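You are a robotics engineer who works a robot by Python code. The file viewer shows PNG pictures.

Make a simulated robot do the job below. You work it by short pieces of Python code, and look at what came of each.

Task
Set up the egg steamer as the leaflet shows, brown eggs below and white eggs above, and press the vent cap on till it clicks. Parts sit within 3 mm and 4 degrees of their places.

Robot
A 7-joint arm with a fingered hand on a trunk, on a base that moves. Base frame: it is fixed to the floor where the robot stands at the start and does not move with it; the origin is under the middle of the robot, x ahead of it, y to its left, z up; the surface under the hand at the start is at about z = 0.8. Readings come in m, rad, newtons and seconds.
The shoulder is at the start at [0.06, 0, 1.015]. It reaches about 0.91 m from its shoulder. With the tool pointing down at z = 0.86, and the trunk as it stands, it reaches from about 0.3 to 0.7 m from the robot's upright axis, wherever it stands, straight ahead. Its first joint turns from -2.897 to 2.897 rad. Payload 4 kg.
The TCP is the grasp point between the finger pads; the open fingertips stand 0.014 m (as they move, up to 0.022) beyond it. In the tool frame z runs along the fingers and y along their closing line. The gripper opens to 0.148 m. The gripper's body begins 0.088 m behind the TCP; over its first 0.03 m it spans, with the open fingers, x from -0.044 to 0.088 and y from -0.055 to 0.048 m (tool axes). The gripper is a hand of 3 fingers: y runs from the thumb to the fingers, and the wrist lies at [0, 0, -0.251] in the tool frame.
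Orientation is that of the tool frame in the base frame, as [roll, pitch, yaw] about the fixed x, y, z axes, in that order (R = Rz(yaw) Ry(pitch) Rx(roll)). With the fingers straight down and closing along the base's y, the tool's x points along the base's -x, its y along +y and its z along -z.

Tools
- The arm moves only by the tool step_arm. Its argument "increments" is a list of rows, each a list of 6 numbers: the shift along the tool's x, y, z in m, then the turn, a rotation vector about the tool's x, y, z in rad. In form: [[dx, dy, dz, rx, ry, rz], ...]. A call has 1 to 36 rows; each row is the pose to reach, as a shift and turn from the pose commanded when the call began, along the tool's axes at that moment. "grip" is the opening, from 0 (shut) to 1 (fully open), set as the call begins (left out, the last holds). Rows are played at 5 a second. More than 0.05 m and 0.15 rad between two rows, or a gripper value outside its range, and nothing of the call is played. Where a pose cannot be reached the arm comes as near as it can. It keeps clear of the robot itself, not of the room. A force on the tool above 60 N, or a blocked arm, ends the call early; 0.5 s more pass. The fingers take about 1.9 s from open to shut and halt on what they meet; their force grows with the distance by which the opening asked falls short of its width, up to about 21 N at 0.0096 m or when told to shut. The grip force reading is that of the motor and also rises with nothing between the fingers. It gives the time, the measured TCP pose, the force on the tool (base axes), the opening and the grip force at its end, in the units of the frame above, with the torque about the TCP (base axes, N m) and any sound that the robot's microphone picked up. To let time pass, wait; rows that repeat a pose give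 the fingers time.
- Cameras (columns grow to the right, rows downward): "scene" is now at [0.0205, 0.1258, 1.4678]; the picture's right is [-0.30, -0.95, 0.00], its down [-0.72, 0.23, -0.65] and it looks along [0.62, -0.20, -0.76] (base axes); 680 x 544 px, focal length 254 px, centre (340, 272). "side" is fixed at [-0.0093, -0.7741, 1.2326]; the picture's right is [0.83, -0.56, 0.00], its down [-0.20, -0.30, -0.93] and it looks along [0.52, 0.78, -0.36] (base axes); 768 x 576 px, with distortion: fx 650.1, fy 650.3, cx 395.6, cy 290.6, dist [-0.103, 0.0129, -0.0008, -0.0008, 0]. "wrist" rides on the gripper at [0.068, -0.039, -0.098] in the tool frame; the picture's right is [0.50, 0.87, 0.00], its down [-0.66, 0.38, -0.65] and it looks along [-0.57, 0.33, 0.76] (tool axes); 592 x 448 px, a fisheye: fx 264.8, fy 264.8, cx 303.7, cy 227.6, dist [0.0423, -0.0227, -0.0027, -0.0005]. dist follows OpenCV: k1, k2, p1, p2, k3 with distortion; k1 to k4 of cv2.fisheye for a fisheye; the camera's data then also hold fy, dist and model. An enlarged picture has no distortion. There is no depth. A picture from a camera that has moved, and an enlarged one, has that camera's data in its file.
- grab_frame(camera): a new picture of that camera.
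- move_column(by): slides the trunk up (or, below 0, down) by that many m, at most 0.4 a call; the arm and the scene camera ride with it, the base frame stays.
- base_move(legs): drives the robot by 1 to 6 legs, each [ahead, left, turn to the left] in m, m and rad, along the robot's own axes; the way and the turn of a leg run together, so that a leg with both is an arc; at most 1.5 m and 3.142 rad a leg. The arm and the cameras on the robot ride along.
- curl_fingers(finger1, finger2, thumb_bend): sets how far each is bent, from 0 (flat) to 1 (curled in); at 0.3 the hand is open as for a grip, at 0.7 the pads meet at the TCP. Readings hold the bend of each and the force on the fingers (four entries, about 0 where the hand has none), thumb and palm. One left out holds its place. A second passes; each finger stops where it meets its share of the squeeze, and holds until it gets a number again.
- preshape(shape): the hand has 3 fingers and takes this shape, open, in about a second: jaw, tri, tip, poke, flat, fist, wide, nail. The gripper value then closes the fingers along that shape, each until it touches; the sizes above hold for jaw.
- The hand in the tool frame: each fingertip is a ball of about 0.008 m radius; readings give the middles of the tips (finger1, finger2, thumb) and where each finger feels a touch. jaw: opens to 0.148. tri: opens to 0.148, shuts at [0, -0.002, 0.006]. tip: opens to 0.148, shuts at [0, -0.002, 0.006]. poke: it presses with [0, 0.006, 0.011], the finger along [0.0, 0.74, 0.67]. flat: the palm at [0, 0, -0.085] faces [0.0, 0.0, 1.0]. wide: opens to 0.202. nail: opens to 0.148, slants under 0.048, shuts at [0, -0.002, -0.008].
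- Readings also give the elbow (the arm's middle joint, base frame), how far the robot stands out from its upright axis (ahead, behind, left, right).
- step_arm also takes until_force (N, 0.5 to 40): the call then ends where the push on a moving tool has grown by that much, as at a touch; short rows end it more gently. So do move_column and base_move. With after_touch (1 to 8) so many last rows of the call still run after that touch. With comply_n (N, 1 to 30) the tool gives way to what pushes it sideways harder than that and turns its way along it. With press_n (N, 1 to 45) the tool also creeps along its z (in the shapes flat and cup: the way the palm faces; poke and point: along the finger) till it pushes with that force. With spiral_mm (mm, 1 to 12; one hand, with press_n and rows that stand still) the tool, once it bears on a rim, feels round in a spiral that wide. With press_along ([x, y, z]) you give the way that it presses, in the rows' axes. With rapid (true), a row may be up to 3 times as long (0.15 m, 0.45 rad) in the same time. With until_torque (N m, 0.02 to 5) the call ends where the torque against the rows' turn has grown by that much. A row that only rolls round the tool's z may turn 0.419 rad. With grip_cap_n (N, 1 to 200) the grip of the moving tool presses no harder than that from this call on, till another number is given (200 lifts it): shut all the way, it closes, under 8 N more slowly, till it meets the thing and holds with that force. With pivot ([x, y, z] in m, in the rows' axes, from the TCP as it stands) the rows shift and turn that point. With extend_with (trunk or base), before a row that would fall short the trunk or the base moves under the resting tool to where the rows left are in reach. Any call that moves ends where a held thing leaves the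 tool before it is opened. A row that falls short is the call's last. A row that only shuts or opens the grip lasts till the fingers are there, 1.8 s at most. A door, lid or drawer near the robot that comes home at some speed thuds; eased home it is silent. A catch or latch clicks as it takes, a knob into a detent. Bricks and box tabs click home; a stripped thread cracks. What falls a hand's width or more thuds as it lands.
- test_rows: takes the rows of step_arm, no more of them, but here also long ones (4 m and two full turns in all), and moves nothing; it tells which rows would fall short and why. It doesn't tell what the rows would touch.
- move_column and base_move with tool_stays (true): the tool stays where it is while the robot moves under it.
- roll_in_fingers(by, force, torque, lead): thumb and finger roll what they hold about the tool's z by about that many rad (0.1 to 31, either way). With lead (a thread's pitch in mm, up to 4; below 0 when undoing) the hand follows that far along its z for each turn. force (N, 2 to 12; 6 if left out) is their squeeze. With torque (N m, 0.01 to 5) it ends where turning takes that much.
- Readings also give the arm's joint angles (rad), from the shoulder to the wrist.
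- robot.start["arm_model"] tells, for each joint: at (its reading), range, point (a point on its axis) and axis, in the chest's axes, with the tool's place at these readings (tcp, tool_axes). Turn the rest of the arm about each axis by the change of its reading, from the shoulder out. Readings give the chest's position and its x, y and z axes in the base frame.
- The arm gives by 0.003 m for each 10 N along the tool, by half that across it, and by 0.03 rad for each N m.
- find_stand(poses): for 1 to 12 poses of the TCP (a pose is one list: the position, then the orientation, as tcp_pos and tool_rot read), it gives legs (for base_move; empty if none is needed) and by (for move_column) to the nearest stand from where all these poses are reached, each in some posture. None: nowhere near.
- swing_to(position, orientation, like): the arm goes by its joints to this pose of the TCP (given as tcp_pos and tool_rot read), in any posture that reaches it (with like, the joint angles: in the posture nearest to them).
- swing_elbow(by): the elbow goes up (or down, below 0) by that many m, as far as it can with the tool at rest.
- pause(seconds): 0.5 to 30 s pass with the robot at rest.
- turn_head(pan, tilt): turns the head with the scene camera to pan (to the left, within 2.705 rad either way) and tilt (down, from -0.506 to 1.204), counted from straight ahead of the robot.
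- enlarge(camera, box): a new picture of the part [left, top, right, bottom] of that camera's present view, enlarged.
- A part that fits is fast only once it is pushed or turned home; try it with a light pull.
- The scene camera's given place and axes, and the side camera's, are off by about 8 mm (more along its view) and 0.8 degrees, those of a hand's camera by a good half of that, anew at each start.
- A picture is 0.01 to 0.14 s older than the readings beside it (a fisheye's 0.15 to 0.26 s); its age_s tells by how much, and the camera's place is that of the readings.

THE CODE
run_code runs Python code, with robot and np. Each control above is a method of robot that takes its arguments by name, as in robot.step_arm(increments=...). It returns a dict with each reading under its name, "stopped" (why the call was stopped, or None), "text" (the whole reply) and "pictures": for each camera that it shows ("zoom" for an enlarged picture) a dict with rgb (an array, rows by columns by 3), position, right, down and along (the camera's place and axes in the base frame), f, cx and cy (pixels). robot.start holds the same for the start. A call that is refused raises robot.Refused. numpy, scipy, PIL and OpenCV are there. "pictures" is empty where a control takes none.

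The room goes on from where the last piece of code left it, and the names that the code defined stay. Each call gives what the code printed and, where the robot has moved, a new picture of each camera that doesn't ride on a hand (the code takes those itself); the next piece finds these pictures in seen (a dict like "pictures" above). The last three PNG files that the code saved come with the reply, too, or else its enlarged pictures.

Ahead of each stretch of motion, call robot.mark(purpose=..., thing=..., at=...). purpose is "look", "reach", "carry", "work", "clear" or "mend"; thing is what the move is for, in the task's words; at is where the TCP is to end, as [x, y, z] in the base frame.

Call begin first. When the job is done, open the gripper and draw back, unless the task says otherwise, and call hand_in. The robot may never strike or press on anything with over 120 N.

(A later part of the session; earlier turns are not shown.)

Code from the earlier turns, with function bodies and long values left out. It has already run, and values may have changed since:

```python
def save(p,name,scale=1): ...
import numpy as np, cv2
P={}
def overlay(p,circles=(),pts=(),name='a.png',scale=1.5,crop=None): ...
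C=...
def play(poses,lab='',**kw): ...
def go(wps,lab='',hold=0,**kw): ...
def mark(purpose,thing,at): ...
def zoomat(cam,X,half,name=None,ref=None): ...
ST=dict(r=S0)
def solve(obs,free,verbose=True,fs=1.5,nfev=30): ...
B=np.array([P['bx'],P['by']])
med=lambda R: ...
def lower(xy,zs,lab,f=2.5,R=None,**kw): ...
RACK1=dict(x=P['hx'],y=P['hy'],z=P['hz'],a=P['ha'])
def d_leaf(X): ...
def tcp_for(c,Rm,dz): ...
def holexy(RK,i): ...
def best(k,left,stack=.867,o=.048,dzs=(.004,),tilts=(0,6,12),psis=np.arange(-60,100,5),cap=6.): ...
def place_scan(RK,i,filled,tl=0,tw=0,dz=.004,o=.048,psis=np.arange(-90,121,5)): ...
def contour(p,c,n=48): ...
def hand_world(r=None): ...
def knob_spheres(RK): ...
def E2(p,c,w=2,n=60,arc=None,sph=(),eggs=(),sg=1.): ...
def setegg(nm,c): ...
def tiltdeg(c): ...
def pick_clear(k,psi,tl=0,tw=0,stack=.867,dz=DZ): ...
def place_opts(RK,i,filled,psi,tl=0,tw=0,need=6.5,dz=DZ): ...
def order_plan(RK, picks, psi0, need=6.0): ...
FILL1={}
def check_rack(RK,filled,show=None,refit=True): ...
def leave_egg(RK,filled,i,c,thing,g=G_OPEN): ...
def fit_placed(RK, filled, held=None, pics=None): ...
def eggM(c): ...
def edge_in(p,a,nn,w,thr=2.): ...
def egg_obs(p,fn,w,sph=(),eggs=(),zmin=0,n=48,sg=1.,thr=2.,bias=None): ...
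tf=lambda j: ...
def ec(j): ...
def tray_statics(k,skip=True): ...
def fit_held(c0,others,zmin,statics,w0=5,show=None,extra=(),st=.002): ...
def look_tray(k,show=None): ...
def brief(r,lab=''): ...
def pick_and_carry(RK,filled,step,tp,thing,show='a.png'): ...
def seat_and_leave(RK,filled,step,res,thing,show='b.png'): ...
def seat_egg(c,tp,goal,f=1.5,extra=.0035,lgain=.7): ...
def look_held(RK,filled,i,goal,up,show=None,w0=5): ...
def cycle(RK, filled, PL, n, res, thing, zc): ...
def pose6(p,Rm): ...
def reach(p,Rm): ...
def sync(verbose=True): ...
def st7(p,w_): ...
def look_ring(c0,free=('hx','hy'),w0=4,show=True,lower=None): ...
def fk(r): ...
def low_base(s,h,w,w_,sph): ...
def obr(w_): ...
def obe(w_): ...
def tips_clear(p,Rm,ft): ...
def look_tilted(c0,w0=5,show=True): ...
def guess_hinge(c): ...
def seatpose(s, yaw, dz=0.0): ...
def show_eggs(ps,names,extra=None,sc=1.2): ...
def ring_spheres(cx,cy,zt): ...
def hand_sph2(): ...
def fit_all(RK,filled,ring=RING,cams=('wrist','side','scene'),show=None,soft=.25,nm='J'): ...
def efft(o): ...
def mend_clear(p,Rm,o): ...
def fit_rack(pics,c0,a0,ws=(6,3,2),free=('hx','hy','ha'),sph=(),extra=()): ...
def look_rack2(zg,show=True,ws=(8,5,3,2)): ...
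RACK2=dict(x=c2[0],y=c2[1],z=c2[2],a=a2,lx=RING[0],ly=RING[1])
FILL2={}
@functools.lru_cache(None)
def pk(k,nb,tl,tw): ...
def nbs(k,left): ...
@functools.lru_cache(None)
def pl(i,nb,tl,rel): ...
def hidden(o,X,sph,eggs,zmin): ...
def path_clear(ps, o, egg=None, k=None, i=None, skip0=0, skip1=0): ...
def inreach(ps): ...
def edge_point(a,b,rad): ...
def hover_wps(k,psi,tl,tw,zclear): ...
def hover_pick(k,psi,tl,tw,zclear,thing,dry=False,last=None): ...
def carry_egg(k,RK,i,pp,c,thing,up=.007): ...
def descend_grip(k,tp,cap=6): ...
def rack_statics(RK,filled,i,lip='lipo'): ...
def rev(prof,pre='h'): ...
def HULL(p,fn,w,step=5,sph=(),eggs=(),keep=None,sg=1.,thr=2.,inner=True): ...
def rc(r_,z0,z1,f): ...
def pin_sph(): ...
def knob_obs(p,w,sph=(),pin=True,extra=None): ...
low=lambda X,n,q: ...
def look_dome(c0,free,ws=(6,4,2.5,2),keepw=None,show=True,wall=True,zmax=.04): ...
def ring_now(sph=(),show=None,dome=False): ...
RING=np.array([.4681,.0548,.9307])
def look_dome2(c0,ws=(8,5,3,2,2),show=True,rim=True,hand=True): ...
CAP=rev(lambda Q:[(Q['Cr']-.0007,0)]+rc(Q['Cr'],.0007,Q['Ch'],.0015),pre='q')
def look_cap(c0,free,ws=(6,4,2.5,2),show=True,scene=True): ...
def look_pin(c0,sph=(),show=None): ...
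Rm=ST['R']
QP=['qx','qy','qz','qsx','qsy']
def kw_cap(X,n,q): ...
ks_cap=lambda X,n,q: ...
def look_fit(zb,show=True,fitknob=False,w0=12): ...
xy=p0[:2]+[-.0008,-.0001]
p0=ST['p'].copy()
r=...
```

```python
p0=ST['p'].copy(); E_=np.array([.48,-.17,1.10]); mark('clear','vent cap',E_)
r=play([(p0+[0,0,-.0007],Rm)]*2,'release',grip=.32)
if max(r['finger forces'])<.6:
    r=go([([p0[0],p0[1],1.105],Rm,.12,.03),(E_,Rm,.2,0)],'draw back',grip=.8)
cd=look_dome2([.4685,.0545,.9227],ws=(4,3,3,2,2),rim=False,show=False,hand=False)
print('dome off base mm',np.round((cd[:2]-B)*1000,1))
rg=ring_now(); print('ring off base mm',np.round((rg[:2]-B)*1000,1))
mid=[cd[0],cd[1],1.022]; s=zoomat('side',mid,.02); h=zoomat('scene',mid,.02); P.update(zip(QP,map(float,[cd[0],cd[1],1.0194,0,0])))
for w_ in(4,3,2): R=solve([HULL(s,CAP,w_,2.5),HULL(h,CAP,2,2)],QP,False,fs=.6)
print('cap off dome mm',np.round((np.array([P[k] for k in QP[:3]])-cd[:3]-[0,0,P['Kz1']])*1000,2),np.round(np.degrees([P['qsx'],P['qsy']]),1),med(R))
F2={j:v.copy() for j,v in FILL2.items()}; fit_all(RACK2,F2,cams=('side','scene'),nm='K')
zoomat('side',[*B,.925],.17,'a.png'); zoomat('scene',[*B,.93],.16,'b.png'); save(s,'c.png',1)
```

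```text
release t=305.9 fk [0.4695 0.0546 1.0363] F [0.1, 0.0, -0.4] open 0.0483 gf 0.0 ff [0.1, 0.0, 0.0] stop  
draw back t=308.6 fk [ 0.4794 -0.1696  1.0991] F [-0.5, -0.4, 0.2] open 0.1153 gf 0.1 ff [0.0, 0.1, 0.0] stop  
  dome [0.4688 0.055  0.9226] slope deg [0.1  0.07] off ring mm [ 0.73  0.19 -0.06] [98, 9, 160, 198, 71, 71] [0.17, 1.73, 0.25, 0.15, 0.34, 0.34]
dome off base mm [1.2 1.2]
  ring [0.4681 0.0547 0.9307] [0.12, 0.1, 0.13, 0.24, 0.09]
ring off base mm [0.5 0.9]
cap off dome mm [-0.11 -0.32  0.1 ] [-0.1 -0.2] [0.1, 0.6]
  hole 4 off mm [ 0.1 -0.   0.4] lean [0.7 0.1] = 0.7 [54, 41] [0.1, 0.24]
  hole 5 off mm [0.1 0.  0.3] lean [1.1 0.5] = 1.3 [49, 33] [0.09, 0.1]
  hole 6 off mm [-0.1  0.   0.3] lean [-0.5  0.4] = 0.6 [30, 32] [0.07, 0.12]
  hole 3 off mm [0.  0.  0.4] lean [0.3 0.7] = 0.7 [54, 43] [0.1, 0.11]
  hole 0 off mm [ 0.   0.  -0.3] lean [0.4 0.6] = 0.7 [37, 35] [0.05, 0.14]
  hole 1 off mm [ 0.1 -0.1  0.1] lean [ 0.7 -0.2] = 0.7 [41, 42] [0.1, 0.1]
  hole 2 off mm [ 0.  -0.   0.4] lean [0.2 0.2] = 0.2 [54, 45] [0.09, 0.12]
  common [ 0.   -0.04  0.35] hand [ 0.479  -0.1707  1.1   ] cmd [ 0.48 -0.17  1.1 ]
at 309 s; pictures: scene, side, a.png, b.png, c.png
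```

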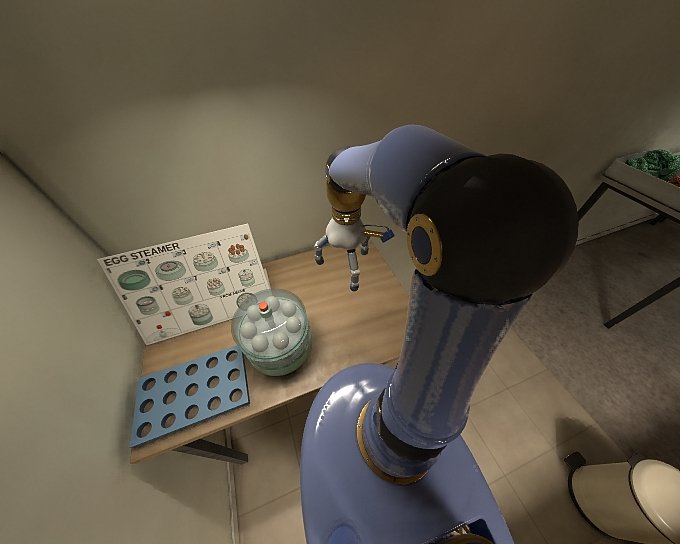

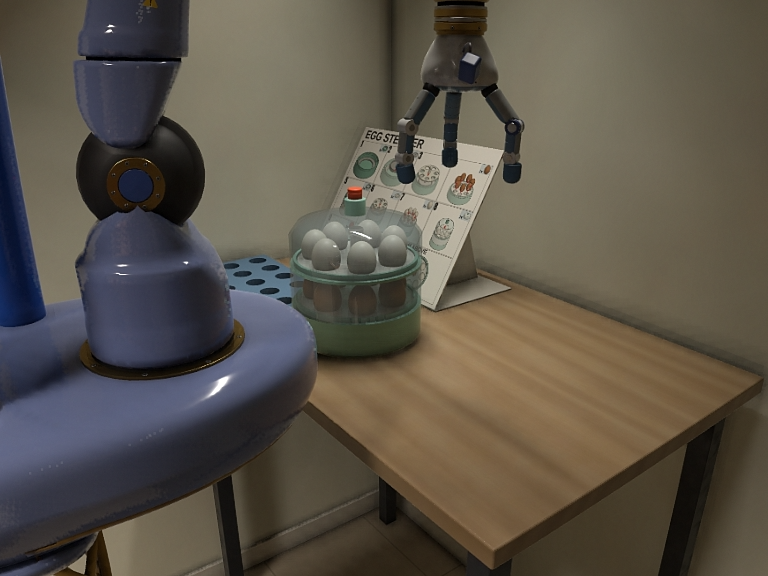

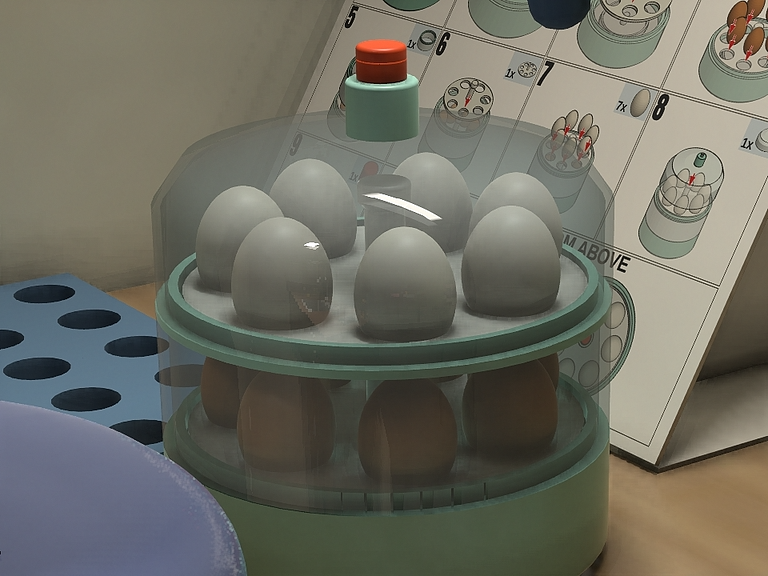

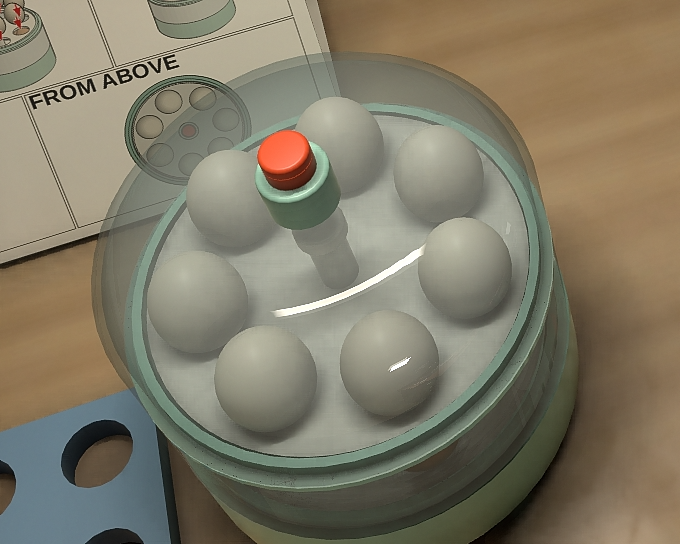

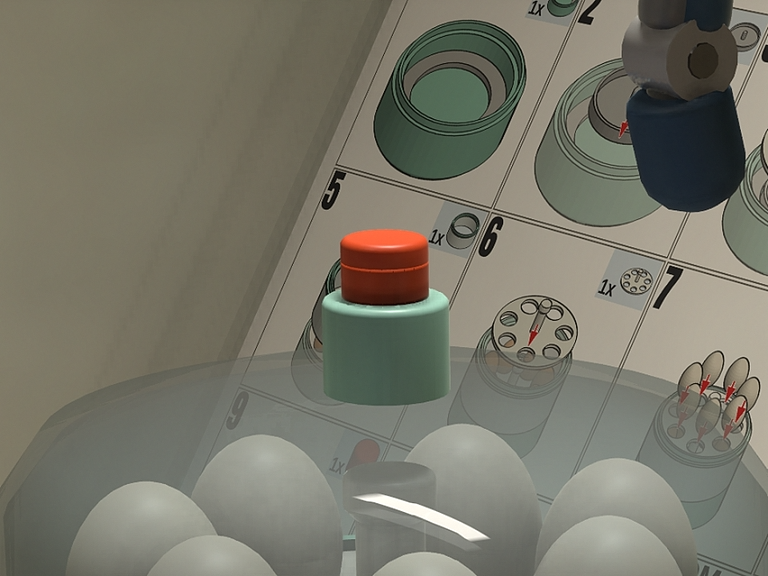

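```python
s=zoomat('side',[*B,.87],.12); sph=np.r_[ring_spheres(*RING)]
for j in(1,2,3,4,5):
    ks,fn=setegg('e%d'%j,FILL1[j]); oth=[v[:3] for m_,v in FILL1.items() if m_!=j]
    O=egg_obs(s,fn,3,sph,oth,RACK1['z']+.007,n=90,thr=1.); r_=O[2](P) if len(O[3]) else np.zeros(0)
    print(j,len(r_),'median edge error px',np.round(np.median(np.abs(r_)),2) if len(r_) else None)
print('px per mm',s['f']/np.linalg.norm(np.array([*B,.87])-s['position'])/1000)
overlay(s,[C['sho'](P),C['lipo'](P)],pts=np.concatenate([contour(s,FILL1[j],40)[1] for j in(1,2,3,4,5)]),name='a.png',scale=1.4)
print(ST['r']['opening'],ST['r']['finger forces'])
```

```text
1 13 median edge error px 0.55
2 31 median edge error px 0.6
3 35 median edge error px 0.29
4 26 median edge error px 0.53
5 22 median edge error px 1.14
px per mm 3.1750769784360275
0.1153 [0.0, 0.1, 0.0, 0.0, 0.0, 0.0]
at 309 s; pictures: a.png
```

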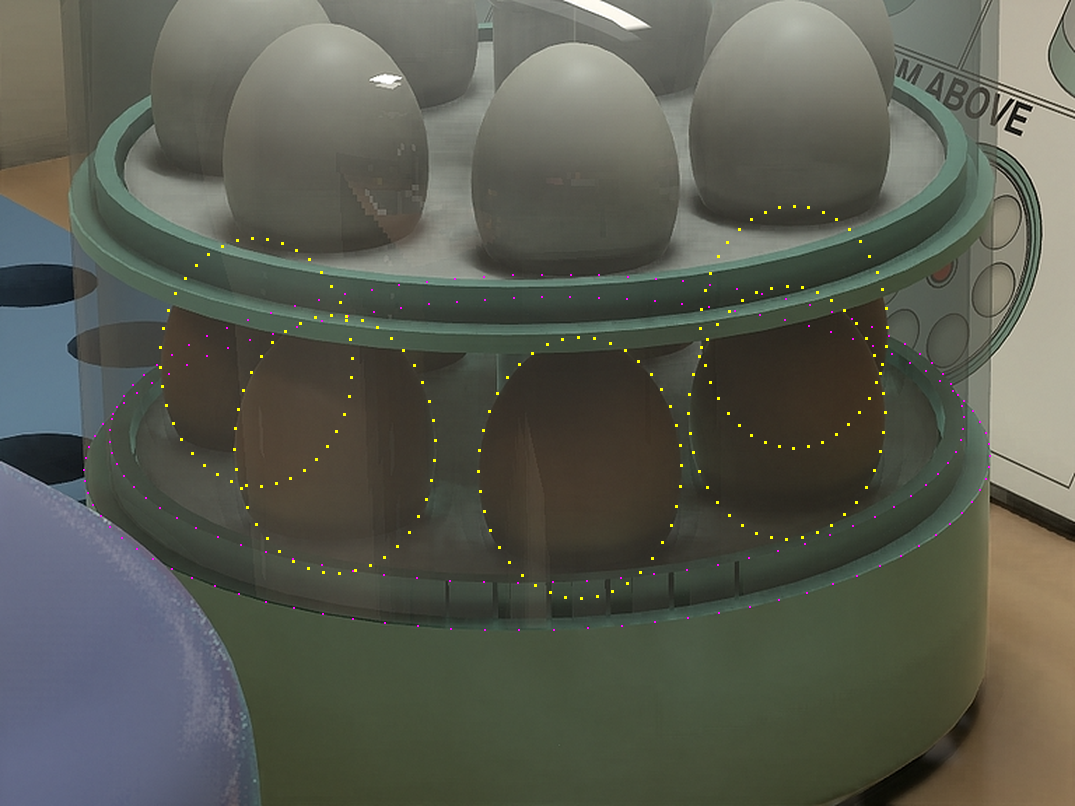

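Request:
hand_in()

```text
Handed in.
```

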